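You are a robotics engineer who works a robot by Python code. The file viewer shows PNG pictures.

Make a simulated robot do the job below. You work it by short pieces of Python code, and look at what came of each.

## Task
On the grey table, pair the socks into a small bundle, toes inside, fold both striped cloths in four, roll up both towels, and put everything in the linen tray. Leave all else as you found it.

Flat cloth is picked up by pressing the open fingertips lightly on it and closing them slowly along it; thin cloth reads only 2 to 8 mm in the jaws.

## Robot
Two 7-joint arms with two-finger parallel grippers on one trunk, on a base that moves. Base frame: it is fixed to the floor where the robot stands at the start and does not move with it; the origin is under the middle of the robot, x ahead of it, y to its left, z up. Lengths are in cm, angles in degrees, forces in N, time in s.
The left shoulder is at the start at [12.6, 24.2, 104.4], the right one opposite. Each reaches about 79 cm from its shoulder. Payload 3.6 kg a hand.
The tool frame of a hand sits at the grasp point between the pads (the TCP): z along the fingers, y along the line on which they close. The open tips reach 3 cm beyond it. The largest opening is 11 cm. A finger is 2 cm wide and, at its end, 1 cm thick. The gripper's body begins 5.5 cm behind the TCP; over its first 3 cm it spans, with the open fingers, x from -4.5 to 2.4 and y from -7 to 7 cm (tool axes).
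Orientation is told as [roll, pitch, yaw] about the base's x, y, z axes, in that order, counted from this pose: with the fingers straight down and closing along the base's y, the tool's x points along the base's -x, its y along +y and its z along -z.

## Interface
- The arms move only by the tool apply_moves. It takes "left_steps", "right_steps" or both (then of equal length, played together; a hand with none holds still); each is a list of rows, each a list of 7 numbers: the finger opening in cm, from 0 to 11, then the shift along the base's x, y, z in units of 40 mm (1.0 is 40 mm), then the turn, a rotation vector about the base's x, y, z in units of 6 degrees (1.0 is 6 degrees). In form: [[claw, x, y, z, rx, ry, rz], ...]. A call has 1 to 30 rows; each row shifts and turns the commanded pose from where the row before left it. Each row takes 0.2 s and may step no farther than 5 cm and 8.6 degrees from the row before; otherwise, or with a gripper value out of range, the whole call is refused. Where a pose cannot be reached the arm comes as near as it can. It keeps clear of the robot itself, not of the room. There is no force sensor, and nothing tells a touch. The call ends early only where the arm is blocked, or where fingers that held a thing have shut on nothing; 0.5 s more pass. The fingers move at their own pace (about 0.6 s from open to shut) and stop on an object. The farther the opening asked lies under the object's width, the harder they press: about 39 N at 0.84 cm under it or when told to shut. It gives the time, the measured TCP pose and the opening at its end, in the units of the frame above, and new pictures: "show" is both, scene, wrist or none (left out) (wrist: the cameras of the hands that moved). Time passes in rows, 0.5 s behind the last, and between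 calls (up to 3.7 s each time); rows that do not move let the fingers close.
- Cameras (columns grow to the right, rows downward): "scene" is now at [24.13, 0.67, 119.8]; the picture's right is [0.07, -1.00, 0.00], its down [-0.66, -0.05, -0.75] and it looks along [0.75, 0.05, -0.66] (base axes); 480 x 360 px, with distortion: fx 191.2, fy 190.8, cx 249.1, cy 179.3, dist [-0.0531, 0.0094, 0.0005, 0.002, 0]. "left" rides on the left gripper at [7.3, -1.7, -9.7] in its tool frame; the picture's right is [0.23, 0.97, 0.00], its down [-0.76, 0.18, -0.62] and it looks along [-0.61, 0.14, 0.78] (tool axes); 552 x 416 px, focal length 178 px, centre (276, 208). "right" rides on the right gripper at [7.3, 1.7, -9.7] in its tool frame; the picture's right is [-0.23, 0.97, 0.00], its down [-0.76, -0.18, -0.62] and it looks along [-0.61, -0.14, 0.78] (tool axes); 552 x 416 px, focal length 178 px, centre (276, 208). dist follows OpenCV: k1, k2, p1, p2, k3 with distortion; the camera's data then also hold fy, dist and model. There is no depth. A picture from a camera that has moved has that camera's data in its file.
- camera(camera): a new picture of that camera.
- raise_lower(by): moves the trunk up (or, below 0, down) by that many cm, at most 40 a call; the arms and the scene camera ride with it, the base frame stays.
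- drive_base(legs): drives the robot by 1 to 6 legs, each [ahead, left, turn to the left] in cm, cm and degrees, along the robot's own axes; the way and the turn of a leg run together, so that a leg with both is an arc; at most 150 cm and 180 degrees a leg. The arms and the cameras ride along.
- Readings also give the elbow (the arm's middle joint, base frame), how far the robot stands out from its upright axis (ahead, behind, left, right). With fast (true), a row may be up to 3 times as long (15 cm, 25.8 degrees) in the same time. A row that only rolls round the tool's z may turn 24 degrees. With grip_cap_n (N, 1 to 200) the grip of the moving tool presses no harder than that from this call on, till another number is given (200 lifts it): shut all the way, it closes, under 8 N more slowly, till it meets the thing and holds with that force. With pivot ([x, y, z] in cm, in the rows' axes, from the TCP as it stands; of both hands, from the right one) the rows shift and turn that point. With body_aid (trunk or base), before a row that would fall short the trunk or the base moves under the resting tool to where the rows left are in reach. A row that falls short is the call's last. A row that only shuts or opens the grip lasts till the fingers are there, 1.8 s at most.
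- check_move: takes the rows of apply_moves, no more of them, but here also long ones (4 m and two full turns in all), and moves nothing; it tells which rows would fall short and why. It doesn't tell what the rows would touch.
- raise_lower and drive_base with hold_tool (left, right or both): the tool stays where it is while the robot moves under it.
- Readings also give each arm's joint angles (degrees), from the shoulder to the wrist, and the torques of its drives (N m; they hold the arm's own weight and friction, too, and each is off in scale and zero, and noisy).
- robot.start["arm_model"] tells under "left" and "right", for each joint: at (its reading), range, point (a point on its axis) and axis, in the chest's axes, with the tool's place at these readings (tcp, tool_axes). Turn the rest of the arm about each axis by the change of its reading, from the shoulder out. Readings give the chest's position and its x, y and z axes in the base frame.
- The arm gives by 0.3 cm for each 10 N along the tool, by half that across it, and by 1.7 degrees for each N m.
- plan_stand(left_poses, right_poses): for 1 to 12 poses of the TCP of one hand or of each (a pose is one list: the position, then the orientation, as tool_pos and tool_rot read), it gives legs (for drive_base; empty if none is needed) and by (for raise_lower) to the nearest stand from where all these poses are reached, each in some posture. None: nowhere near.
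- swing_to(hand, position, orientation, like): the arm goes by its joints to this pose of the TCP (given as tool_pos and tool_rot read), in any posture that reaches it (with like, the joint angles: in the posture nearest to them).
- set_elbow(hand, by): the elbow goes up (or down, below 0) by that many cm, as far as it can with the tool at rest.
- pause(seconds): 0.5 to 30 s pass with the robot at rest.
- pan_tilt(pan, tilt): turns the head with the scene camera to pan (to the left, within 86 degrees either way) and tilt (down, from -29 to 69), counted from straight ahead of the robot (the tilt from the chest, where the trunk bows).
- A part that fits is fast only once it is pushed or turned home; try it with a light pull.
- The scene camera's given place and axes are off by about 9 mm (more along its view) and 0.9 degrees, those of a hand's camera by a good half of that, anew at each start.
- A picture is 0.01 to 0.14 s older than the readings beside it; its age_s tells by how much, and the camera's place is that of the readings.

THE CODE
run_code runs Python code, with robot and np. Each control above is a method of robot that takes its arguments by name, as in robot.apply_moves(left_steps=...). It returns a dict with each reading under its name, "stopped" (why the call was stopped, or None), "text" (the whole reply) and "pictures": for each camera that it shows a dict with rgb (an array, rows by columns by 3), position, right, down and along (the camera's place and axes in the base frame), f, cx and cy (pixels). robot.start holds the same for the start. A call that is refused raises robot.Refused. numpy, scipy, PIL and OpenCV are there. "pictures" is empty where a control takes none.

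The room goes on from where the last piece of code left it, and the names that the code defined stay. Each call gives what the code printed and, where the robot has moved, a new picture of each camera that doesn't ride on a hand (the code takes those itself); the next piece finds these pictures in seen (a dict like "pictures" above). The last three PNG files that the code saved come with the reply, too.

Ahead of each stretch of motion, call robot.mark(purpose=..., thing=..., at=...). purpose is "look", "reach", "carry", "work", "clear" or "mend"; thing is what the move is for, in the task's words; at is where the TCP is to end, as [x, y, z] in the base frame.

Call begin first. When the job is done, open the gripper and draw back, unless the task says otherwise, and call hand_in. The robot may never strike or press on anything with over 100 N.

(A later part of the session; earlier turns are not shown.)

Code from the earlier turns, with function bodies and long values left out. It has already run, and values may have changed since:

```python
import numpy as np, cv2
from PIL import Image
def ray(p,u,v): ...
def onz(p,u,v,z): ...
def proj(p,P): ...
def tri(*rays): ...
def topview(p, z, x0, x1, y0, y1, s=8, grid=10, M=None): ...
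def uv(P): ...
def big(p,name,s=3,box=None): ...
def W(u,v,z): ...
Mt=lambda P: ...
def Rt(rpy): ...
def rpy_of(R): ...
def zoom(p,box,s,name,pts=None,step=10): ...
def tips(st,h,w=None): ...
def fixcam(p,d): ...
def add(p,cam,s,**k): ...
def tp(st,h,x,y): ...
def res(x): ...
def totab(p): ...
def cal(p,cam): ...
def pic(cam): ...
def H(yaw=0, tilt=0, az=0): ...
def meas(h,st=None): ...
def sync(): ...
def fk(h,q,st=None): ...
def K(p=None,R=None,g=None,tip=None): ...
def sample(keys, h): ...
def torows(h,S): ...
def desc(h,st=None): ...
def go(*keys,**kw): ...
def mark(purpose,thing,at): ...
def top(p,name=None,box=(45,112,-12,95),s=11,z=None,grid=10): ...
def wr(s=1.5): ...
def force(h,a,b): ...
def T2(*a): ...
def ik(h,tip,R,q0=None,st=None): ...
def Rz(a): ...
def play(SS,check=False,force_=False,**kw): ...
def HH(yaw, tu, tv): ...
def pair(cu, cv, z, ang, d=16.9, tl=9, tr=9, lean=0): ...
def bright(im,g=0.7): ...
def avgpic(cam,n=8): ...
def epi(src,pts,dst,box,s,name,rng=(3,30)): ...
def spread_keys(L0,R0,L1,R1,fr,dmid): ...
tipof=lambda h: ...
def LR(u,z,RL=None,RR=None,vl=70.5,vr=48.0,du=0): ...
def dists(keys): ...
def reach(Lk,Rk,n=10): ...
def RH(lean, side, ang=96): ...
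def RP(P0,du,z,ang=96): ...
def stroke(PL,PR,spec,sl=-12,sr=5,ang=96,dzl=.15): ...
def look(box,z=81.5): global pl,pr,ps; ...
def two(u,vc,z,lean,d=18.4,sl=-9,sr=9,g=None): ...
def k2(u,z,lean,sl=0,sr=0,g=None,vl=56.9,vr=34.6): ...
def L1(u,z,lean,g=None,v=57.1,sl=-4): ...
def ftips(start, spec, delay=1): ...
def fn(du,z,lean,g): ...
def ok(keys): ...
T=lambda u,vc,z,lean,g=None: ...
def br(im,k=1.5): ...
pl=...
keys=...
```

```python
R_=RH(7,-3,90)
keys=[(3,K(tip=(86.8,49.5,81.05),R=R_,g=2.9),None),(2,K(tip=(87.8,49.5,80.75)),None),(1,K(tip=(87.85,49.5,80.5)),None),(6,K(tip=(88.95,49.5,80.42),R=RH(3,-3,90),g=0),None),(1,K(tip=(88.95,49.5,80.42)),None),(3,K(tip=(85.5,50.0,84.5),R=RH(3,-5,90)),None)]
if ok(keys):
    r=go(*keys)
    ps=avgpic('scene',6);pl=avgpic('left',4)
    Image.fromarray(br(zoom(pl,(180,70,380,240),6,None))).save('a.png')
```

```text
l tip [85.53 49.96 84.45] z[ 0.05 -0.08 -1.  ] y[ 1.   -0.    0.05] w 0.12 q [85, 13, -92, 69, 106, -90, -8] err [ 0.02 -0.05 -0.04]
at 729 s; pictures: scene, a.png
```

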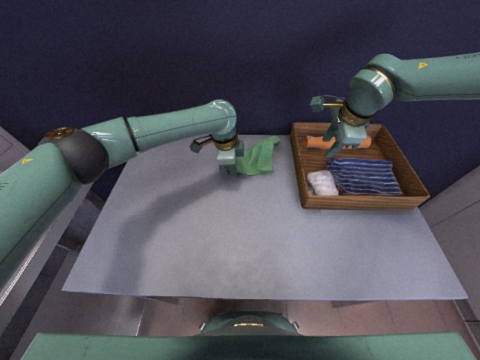

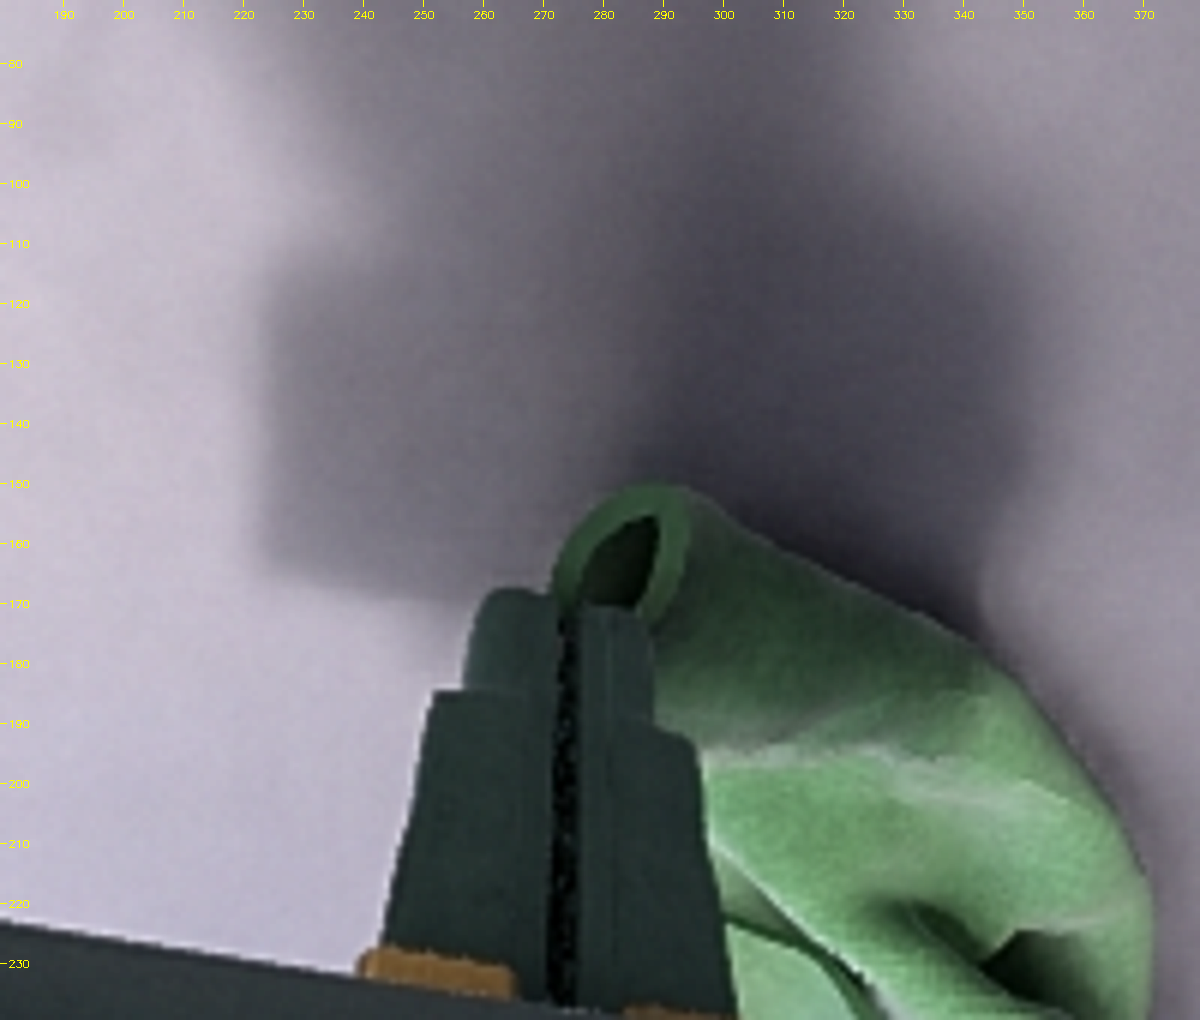

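```python
keys=[(4,K(tip=(84,51,95),R=RH(10,-8,90)),None),(4,K(tip=(80,54,108),R=RH(18,-12,90)),K(tip=(80,22,98),R=RH(12,14,90))),(3,K(tip=(76,56,117),R=RH(24,-15,90)),K(tip=(76,24,99),R=RH(8,28,90),g=3.2))]
if ok(keys):
    mark('work','green towel',(75,56.7,119.7))
    r=go(*keys)
    ps=pic('scene');big(ps,'s.png',4,box=(110,40,370,290));wr(1.7)
```

```text
STOPPED stopped in row 11 (left hand): the held thing left the tool; the commanded pose is now the measured one
time: 731.6
left_tool_pos: [88.63, 31.24, 119.57]
left_tool_rot: [24.4, -13.6, -113.8]
left_gripper_width: 0.0
left_joint angles: [118.6, 41.9, -79.2, 115.9, 127.2, -101.6, 15.2]
left_joint torques: [14.6, -1.43, 5.68, -2.96, -0.31, -0.1, -0.04]
left_elbow: [83.21, 65.9, 127.99]
right_tool_pos: [78.88, -1.57, 101.6]
right_tool_rot: [9.2, 27.5, -103.5]
right_gripper_width: 3.22
right_joint angles: [121.9, 62.6, -120.0, 114.1, -84.6, 61.4, -66.9]
right_joint torques: [13.25, -1.82, 5.85, 0.06, 0.42, -0.29, -0.06]
right_elbow: [48.11, -21.11, 124.1]
left joints allow a turn about the tool's z of: [220.0, -200.0]
right joints allow a turn about the tool's z of: [240.0, -100.0]
trunk travel left (down, up): [-30.4, 45.9]
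robot x, y, heading: [41.61, 33.77, -17.5]
stands out: [51.0, 31.0, 50.0, 58.0]
chest position: [46.34, 32.53, 119.06]
chest axes: [[0.9443, -0.2953, -0.1449], [0.2985, 0.9544, 0.0001], [0.1383, -0.0434, 0.9894]]
head pan, tilt: [0.0, 52.0]
stopped in row 11 (left hand): the held thing left the tool; the commanded pose is now the measured one
l tip [ 76.1   55.94 116.91] z[ 0.39 -0.26 -0.89] y[ 0.92 -0.    0.4 ] w 0.00 q [119, 42, -79, 116, 127, -102, 15] err [0. 0. 0.]
r tip [76.   23.89 98.97] z[ 0.13  0.47 -0.88] y[ 0.99 -0.    0.14] w 3.22 q [122, 63, -120, 114, -85, 61, -67] err [0. 0. 0.]
at 732 s; pictures: scene, s.png, w.png
```

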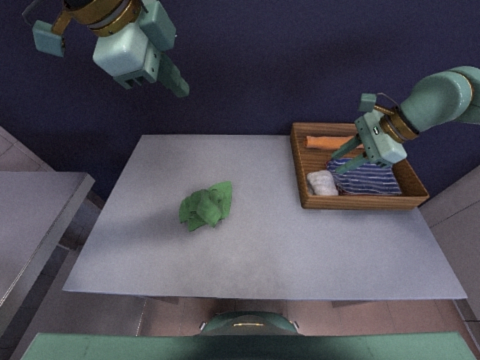

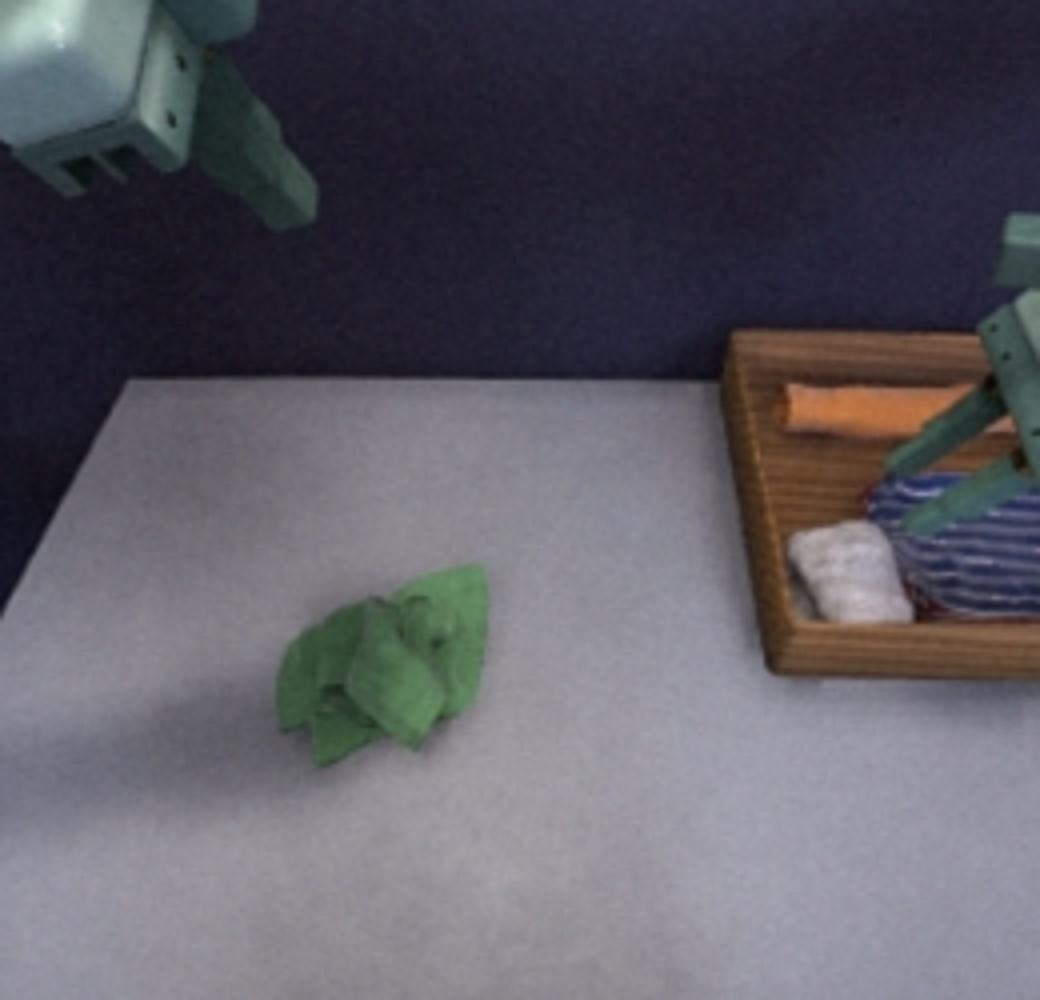

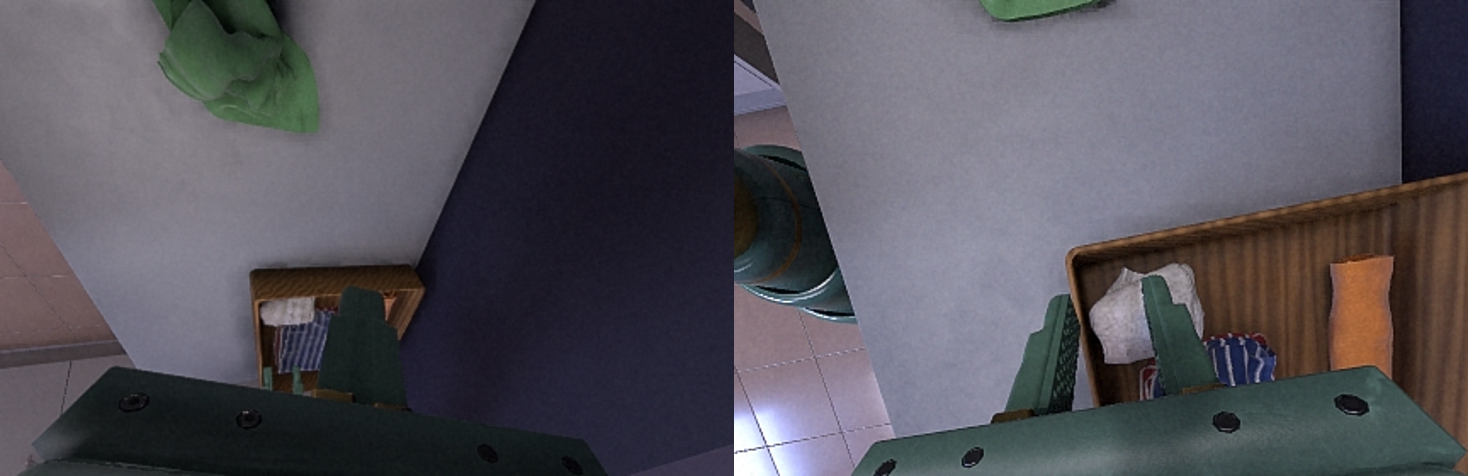

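```python
ps=avgpic('scene',8);pl=avgpic('left',4);pr=avgpic('right',3)
Image.fromarray(np.hstack([bright(top(p,None,(60,90,42,72),s=24,z=80.5,grid=2)) for p in (ps,pl)])).save('a.png')
Image.fromarray(br(zoom(ps,(170,172,242,240),14,None,step=5),1.4)).save('b.png')
Image.fromarray(br(zoom(pl,(135,0,265,90),9,None),1.6)).save('c.png')
```

```text
at 732 s; pictures: a.png, b.png, c.png
```

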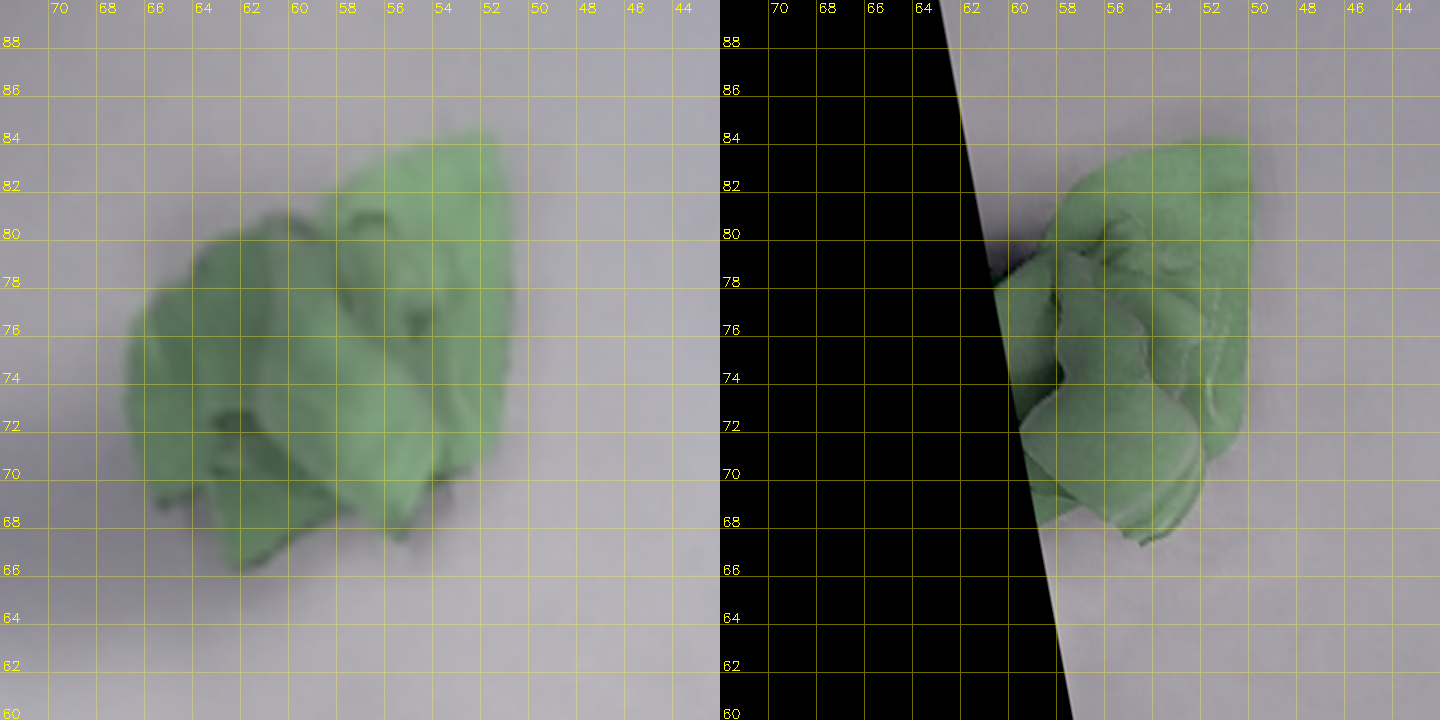

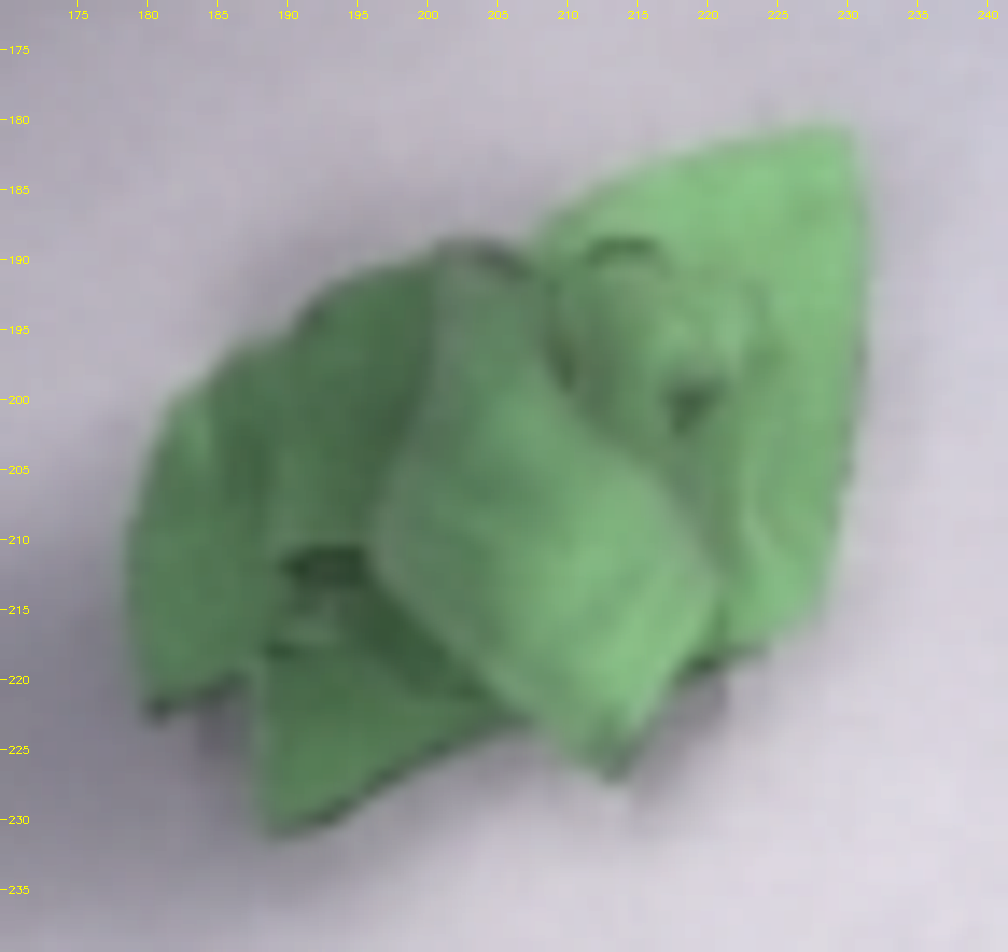

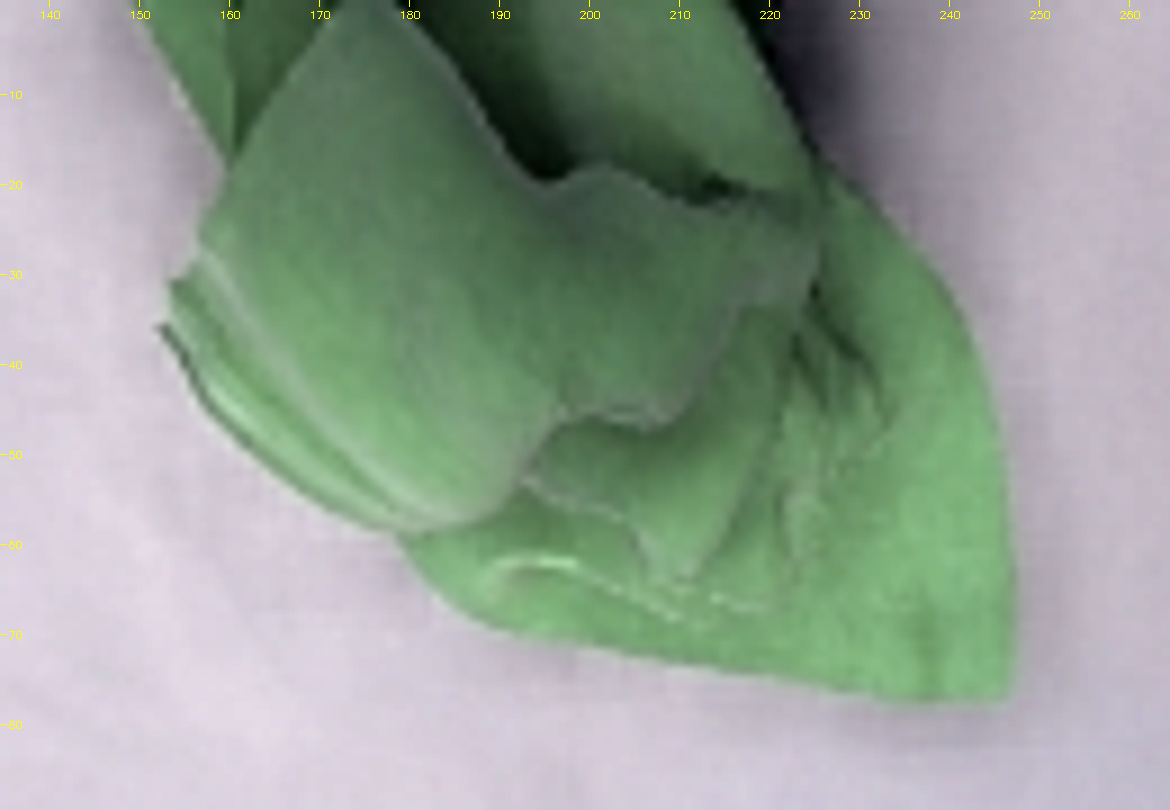

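```python
keys=[(6,K(tip=(69,61,99),R=RH(10,-12,105),g=3),K(tip=(80,40,94),R=RH(8,16,135),g=3.8)),(6,K(tip=(66.8,61.2,85.5),R=RH(4,-9,115),g=4.0),K(tip=(82.8,50.8,85.0),R=RH(5,3,180),g=4.0))]
if ok(keys):
    mark('mend','green towel',(68.5,62,83.4))
    r=go(*keys)
    look((60,90,42,72),z=80.6)
```

```text
l tip [66.7  61.23 85.51] z[ 0.13 -0.11 -0.98] y[0.9  0.42 0.07] w 4.00 q [85, 50, -100, 130, 88, -87, 44] err [-0.11  0.04  0.  ]
r tip [82.71 50.86 84.98] z[-0.05  0.09 -0.99] y[0.   1.   0.09] w 3.83 q [98, -8, -120, 52, -86, 76, -147] err [-0.09  0.06 -0.02]
at 735 s; pictures: scene, s.png, w.png, a.png
```

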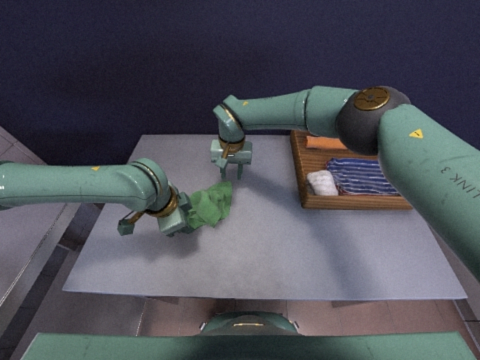

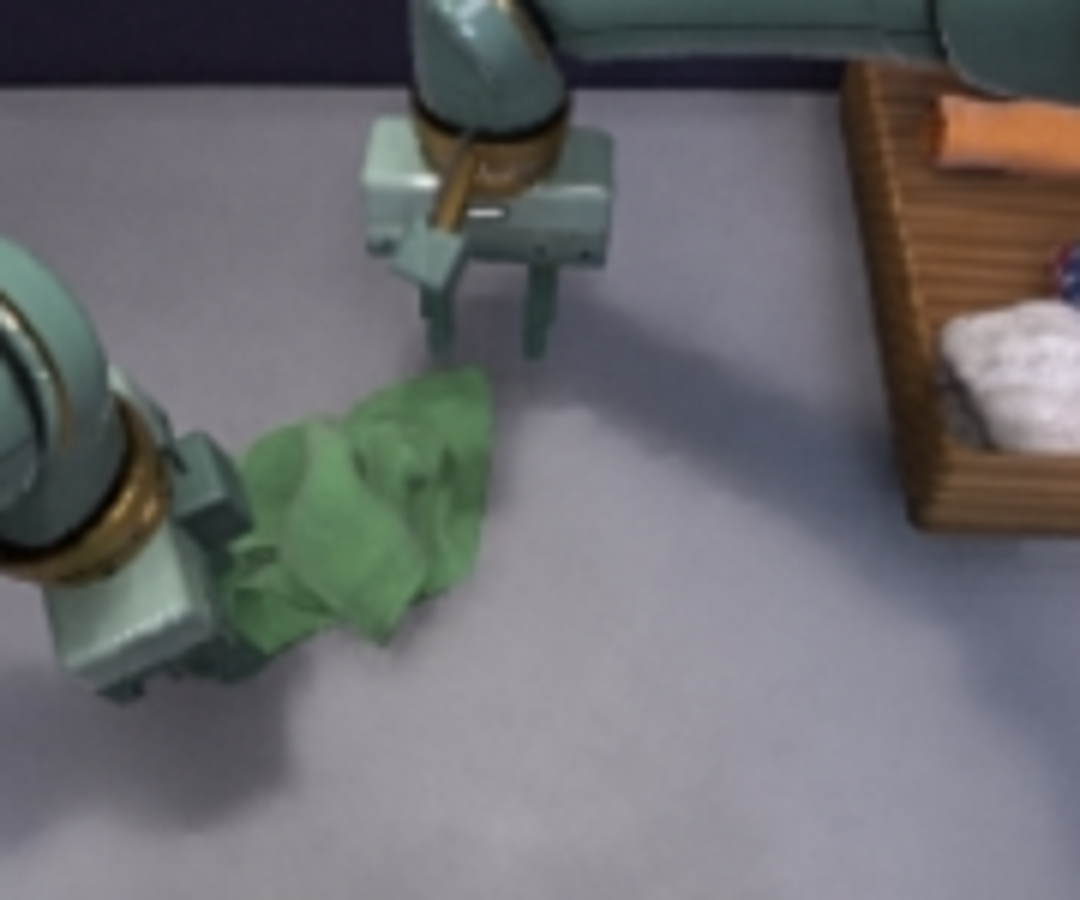

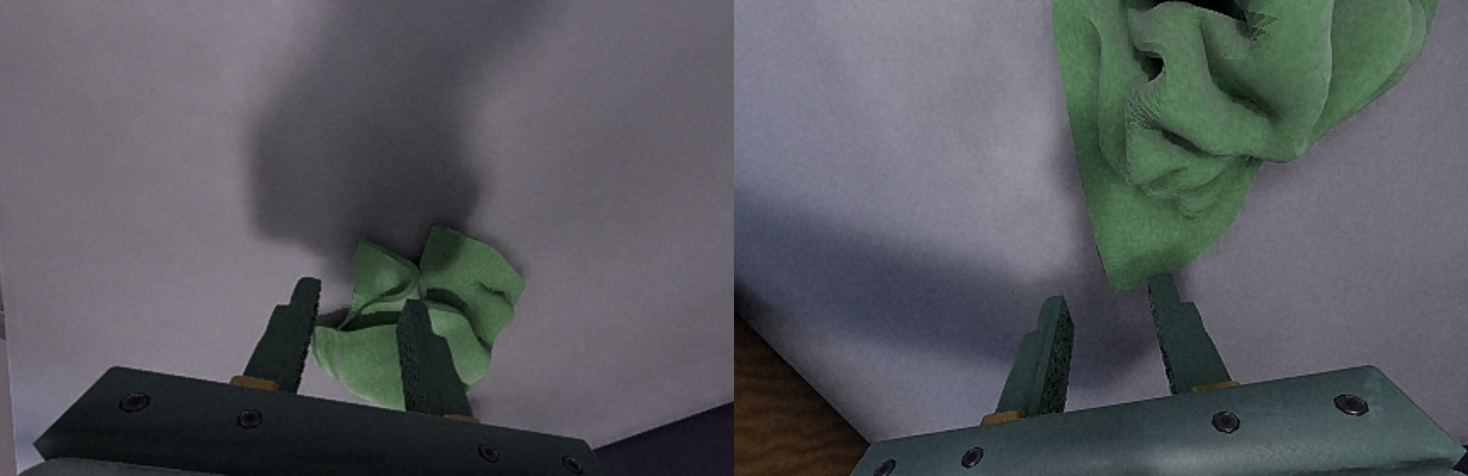

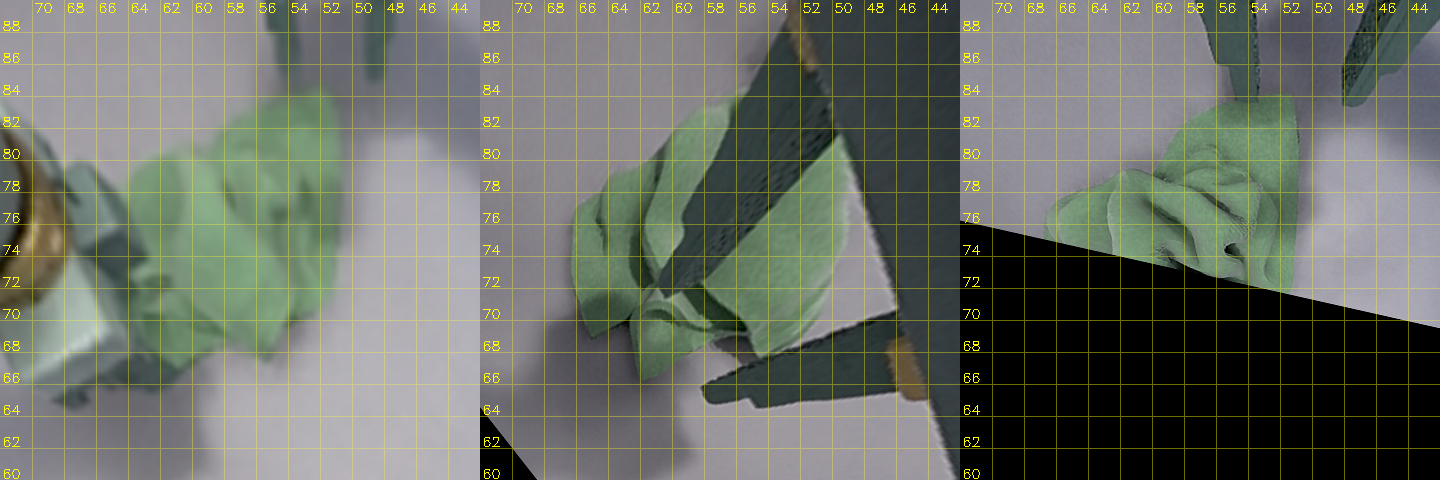

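```python
Image.fromarray(br(zoom(pl,(235,120,345,215),11,None),1.8)).save('a.png')
Image.fromarray(np.hstack([br(top(pl,None,(62,76,54,68),s=50,z=80.6,grid=1),1.8),br(top(pr,None,(74,88,46,60),s=50,z=80.55,grid=1),1.4)])).save('b.png')
```

```text
at 735 s; pictures: a.png, b.png
```

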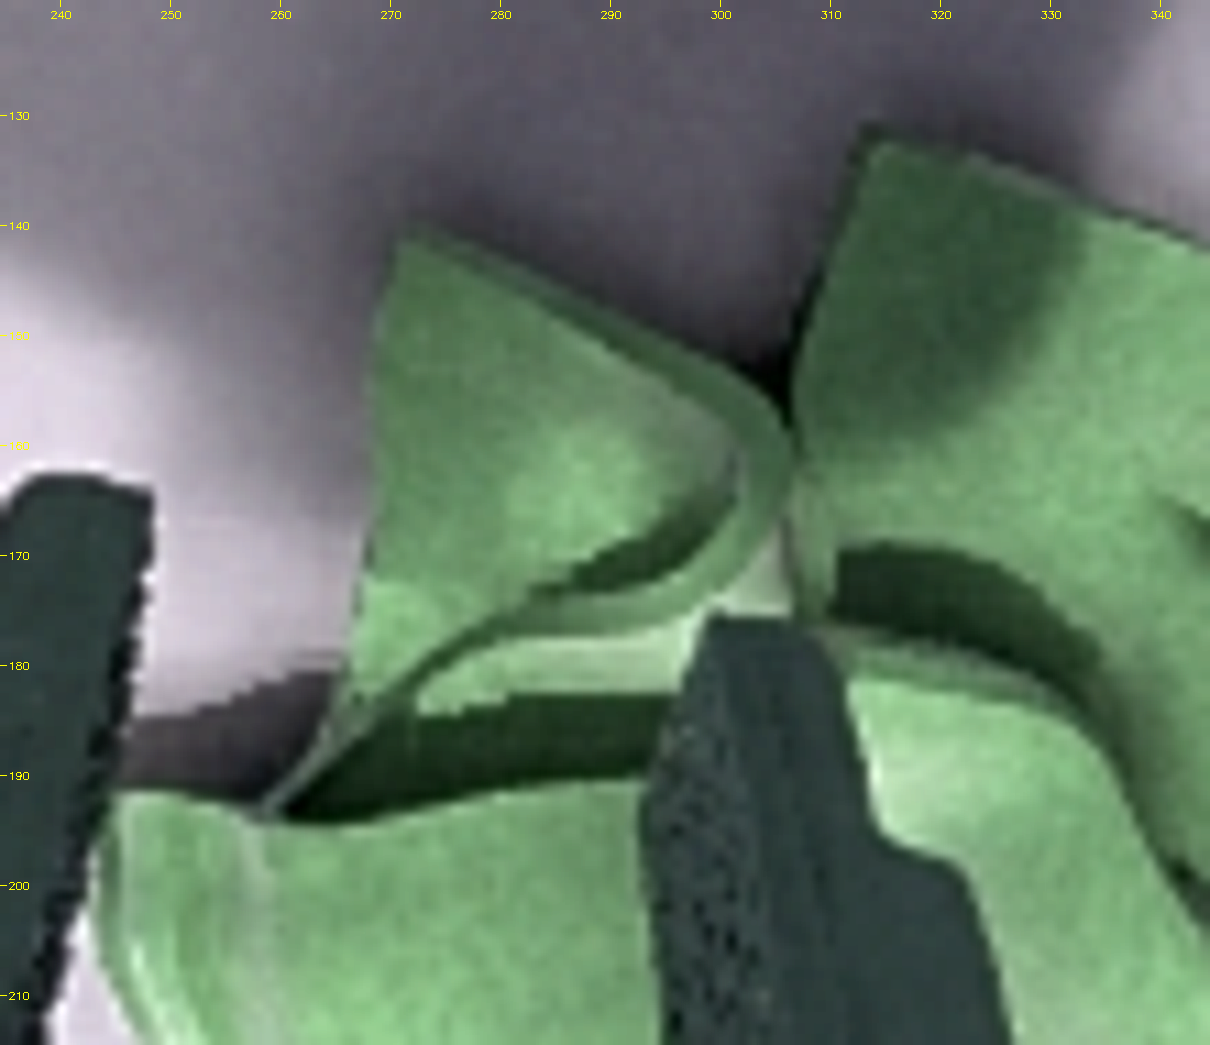

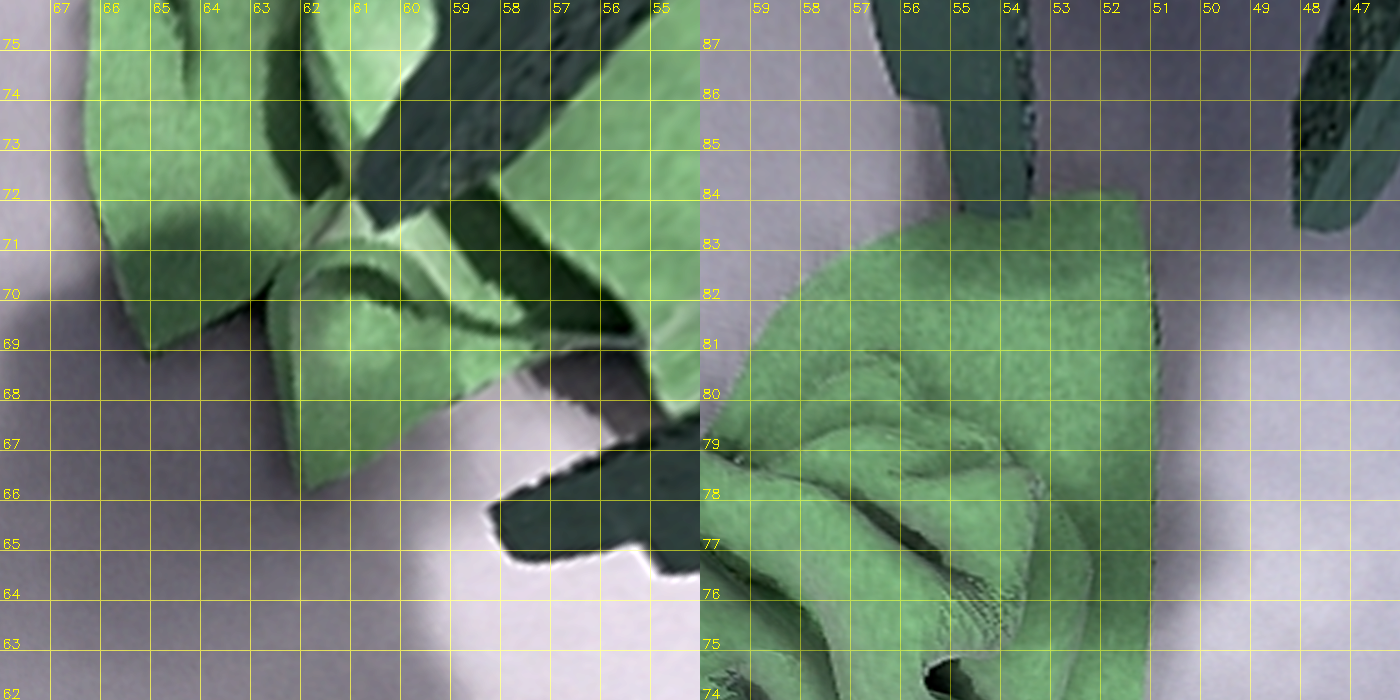

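```python
EL,aL=(67.1,60.4),121;ER,aR=(82.6,51.0),180
def pin(du,z,lean,g):return K(tip=RP(EL,du,z+.15,aL),R=RH(lean,-7,aL),g=g),K(tip=RP(ER,du,z,aR),R=RH(lean,3,aR),g=g)
keys=[(2,*pin(.35,82,3,3.9)),(2,*pin(.35,80.33,3,3.9)),(7,*pin(1.9,80.33,1,0)),(1,*pin(1.9,80.33,1,0)),(2,*pin(1.2,83.5,1,0))]
if ok(keys):
    r=go(*keys);wr(1.7)
```

```text
l tip [68.02 60.95 83.69] z[ 0.08 -0.1  -0.99] y[0.86 0.52 0.02] w 0.26 q [83, 47, -100, 124, 91, -86, 47] err [-0.12 -0.07  0.04]
r tip [82.52 52.24 83.57] z[-0.06  0.02 -1.  ] y[-0.    1.    0.02] w 0.32 q [95, -15, -122, 42, -87, 81, -151] err [-0.07  0.03  0.06]
at 739 s; pictures: scene, w.png
```

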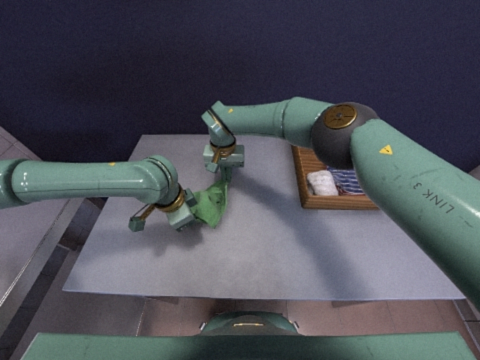

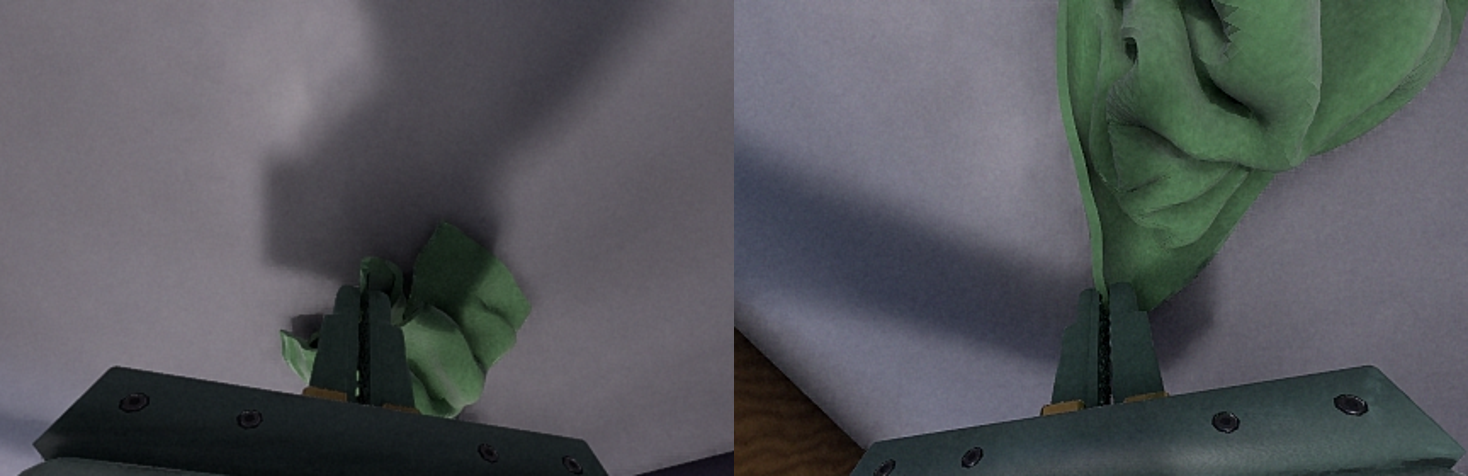

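```python
def pair(u,v,z,az,d,angL,angR,lean=2,sl=0,sr=0):
    e=np.array([np.cos(np.radians(az)),np.sin(np.radians(az)),0])*d/2;c=np.array([u,v,z])
    return K(tip=c+e,R=RH(lean,sl,angL)),K(tip=c-e,R=RH(lean,sr,angR))
keys=[(4,*pair(73,55,93,132,18,110,152,2,-6,3)),(4,*pair(68,51.5,103,110,19,99,121,2,-4,2)),(4,*pair(61,47.5,110,90,19.5,90,90,2,0,0))]
if ok(keys):
    mark('work','green towel',(61,47.5,113))
    r=go(*keys)
    ps=pic('scene');big(ps,'s.png',5,box=(130,130,350,310));wr(1.7)
```

```text
l tip [ 60.99  57.23 109.97] z[ 0.03  0.   -1.  ] y[ 1.   -0.    0.03] w 0.26 q [126, 38, -89, 132, 151, -108, 38] err [-0.01 -0.03 -0.03]
r tip [ 60.98  37.77 109.97] z[ 0.03  0.   -1.  ] y[1.   0.   0.03] w 0.26 q [140, 27, -102, 127, -84, 90, -25] err [-0.02  0.02 -0.03]
at 743 s; pictures: scene, s.png, w.png
```

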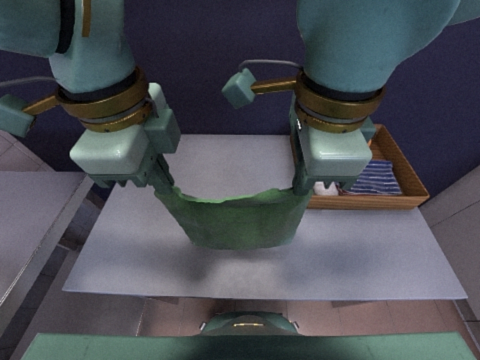

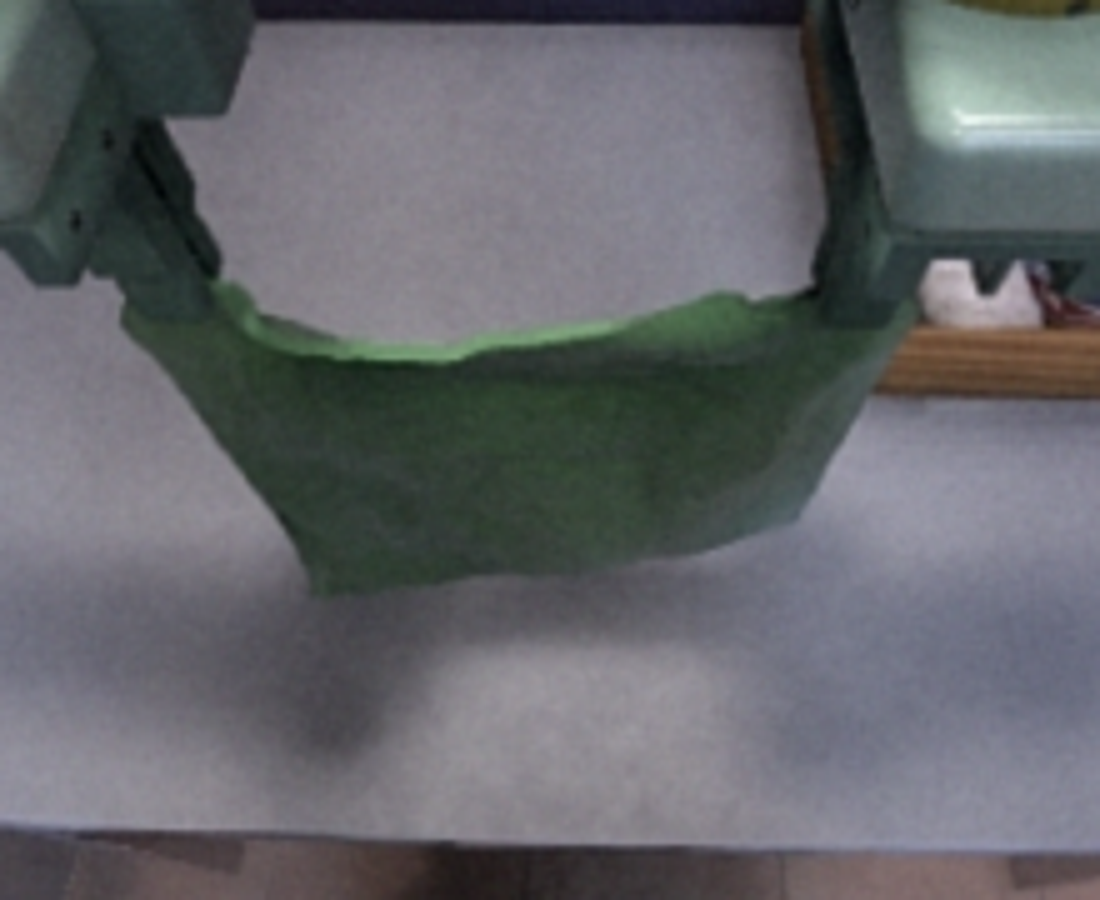

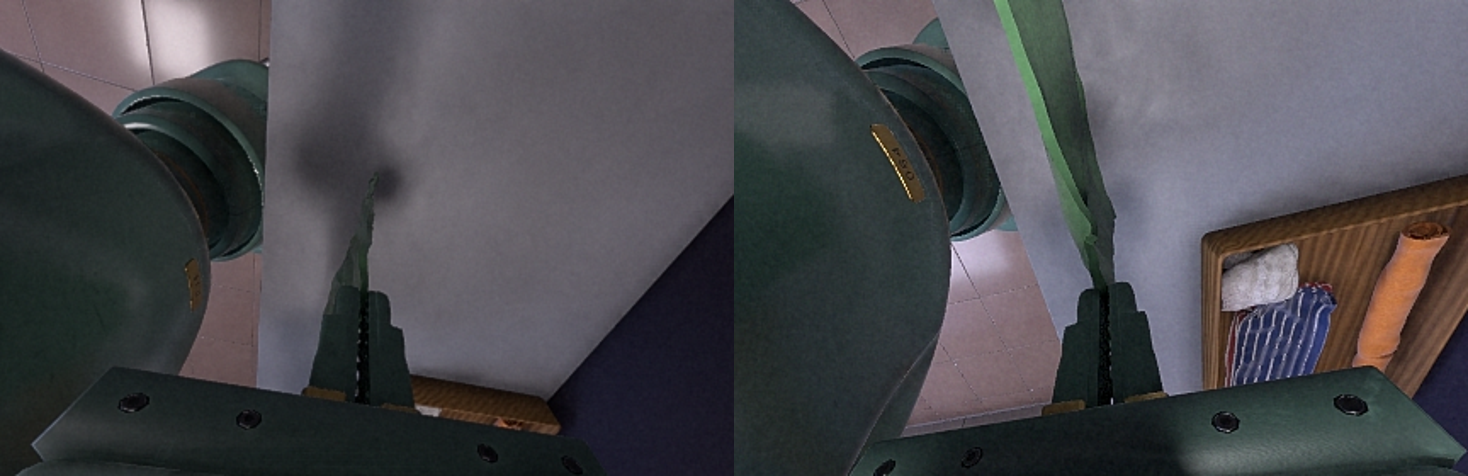

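```python
ps=avgpic('scene',4);pl=pic('left');pr=pic('right')
a=zoom(ps,(145,175,325,260),8,None);b=zoom(pl,(230,80,310,190),6,None);c=zoom(pr,(200,0,310,170),6,None)
Image.fromarray(br(a)).save('a.png');Image.fromarray(br(np.hstack([np.vstack([b,np.zeros((360,480,3),np.uint8)]),c]))).save('b.png')
for z in (82,84,86):
    print(z,proj(ps,[[61,59,z],[61,36,z]])[0].round(1).tolist(),proj(pl,[[61,59,z]])[0].round(1),proj(pr,[[61,36,z]])[0].round(1))
print(proj(ps,[[61,56.2,112],[61,38.8,112],[61,47.5,112],[61,47.5,110]])[0])
```

```text
82 [[196.3, 247.8], [283.0, 248.0]] [[271.1 100.2]] [[276.3 120.6]]
84 [[194.5, 245.3], [284.1, 245.5]] [[271.3 101.9]] [[276.5 122.9]]
86 [[192.7, 242.7], [285.3, 242.9]] [[271.5 103.8]] [[276.7 125.4]]
[[168.95567366 179.47622755]
 [294.24908362 179.48618826]
 [231.24918164 179.47172067]
 [232.22688107 187.73552542]]
at 747 s; pictures: a.png, b.png
```

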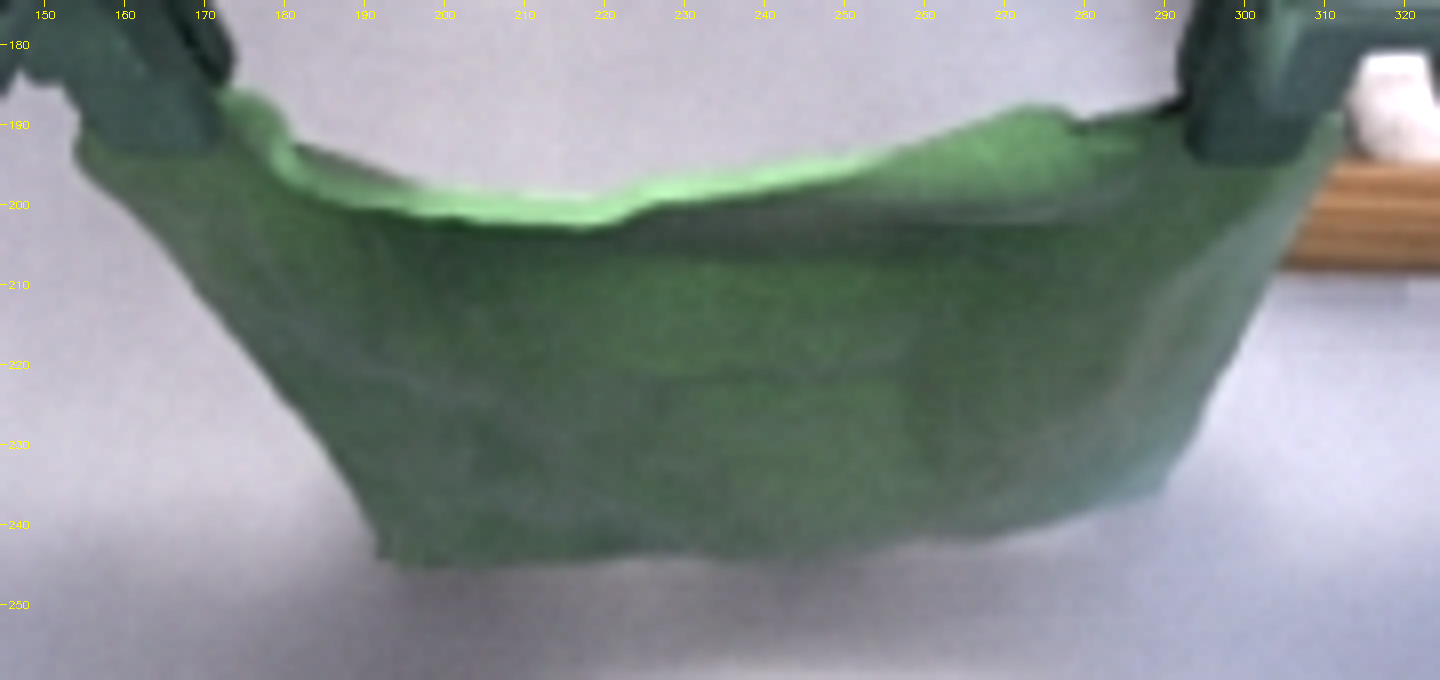

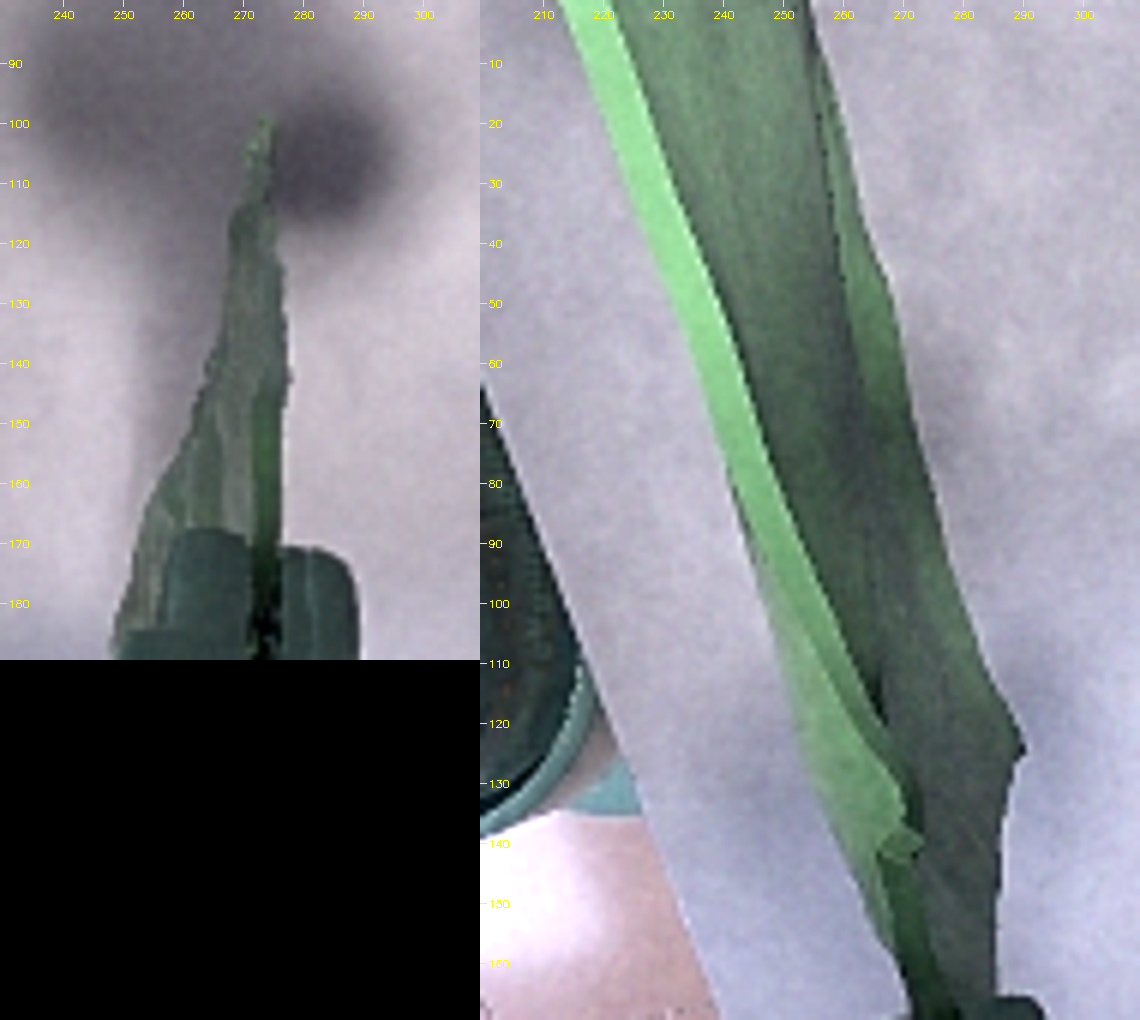

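```python
kk=dict(vl=58.15,vr=36.85)
keys=[(2,*k2(55.3,109.2,-6,**kk)),(2,*k2(58,106.6,-1,**kk)),(2,*k2(62.3,104.4,5,**kk)),(2,*k2(67.5,101.2,13,sr=-1,**kk)),(3,*k2(74.5,95,23,sr=-3,**kk)),(3,*k2(81.3,87.8,35,sr=-4,**kk)),(3,*k2(85.8,83.8,45,sr=-5,**kk))]
if ok(keys):
    mark('work','green towel',(83.7,47.5,86))
    r=go(*keys)
    look((54,92,29,65),z=80.6)
```

```text
l tip [85.74 58.09 83.85] z[ 0.7  -0.   -0.71] y[0.71 0.   0.7 ] w 0.26 q [77, 34, -101, 106, 43, -82, 26] err [-0.05 -0.04  0.06]
r tip [85.83 36.92 83.86] z[ 0.7  -0.08 -0.7 ] y[0.71 0.   0.71] w 0.26 q [106, 6, -139, 100, -163, 73, 17] err [0.02 0.06 0.06]
at 753 s; pictures: scene, s.png, w.png, a.png
```

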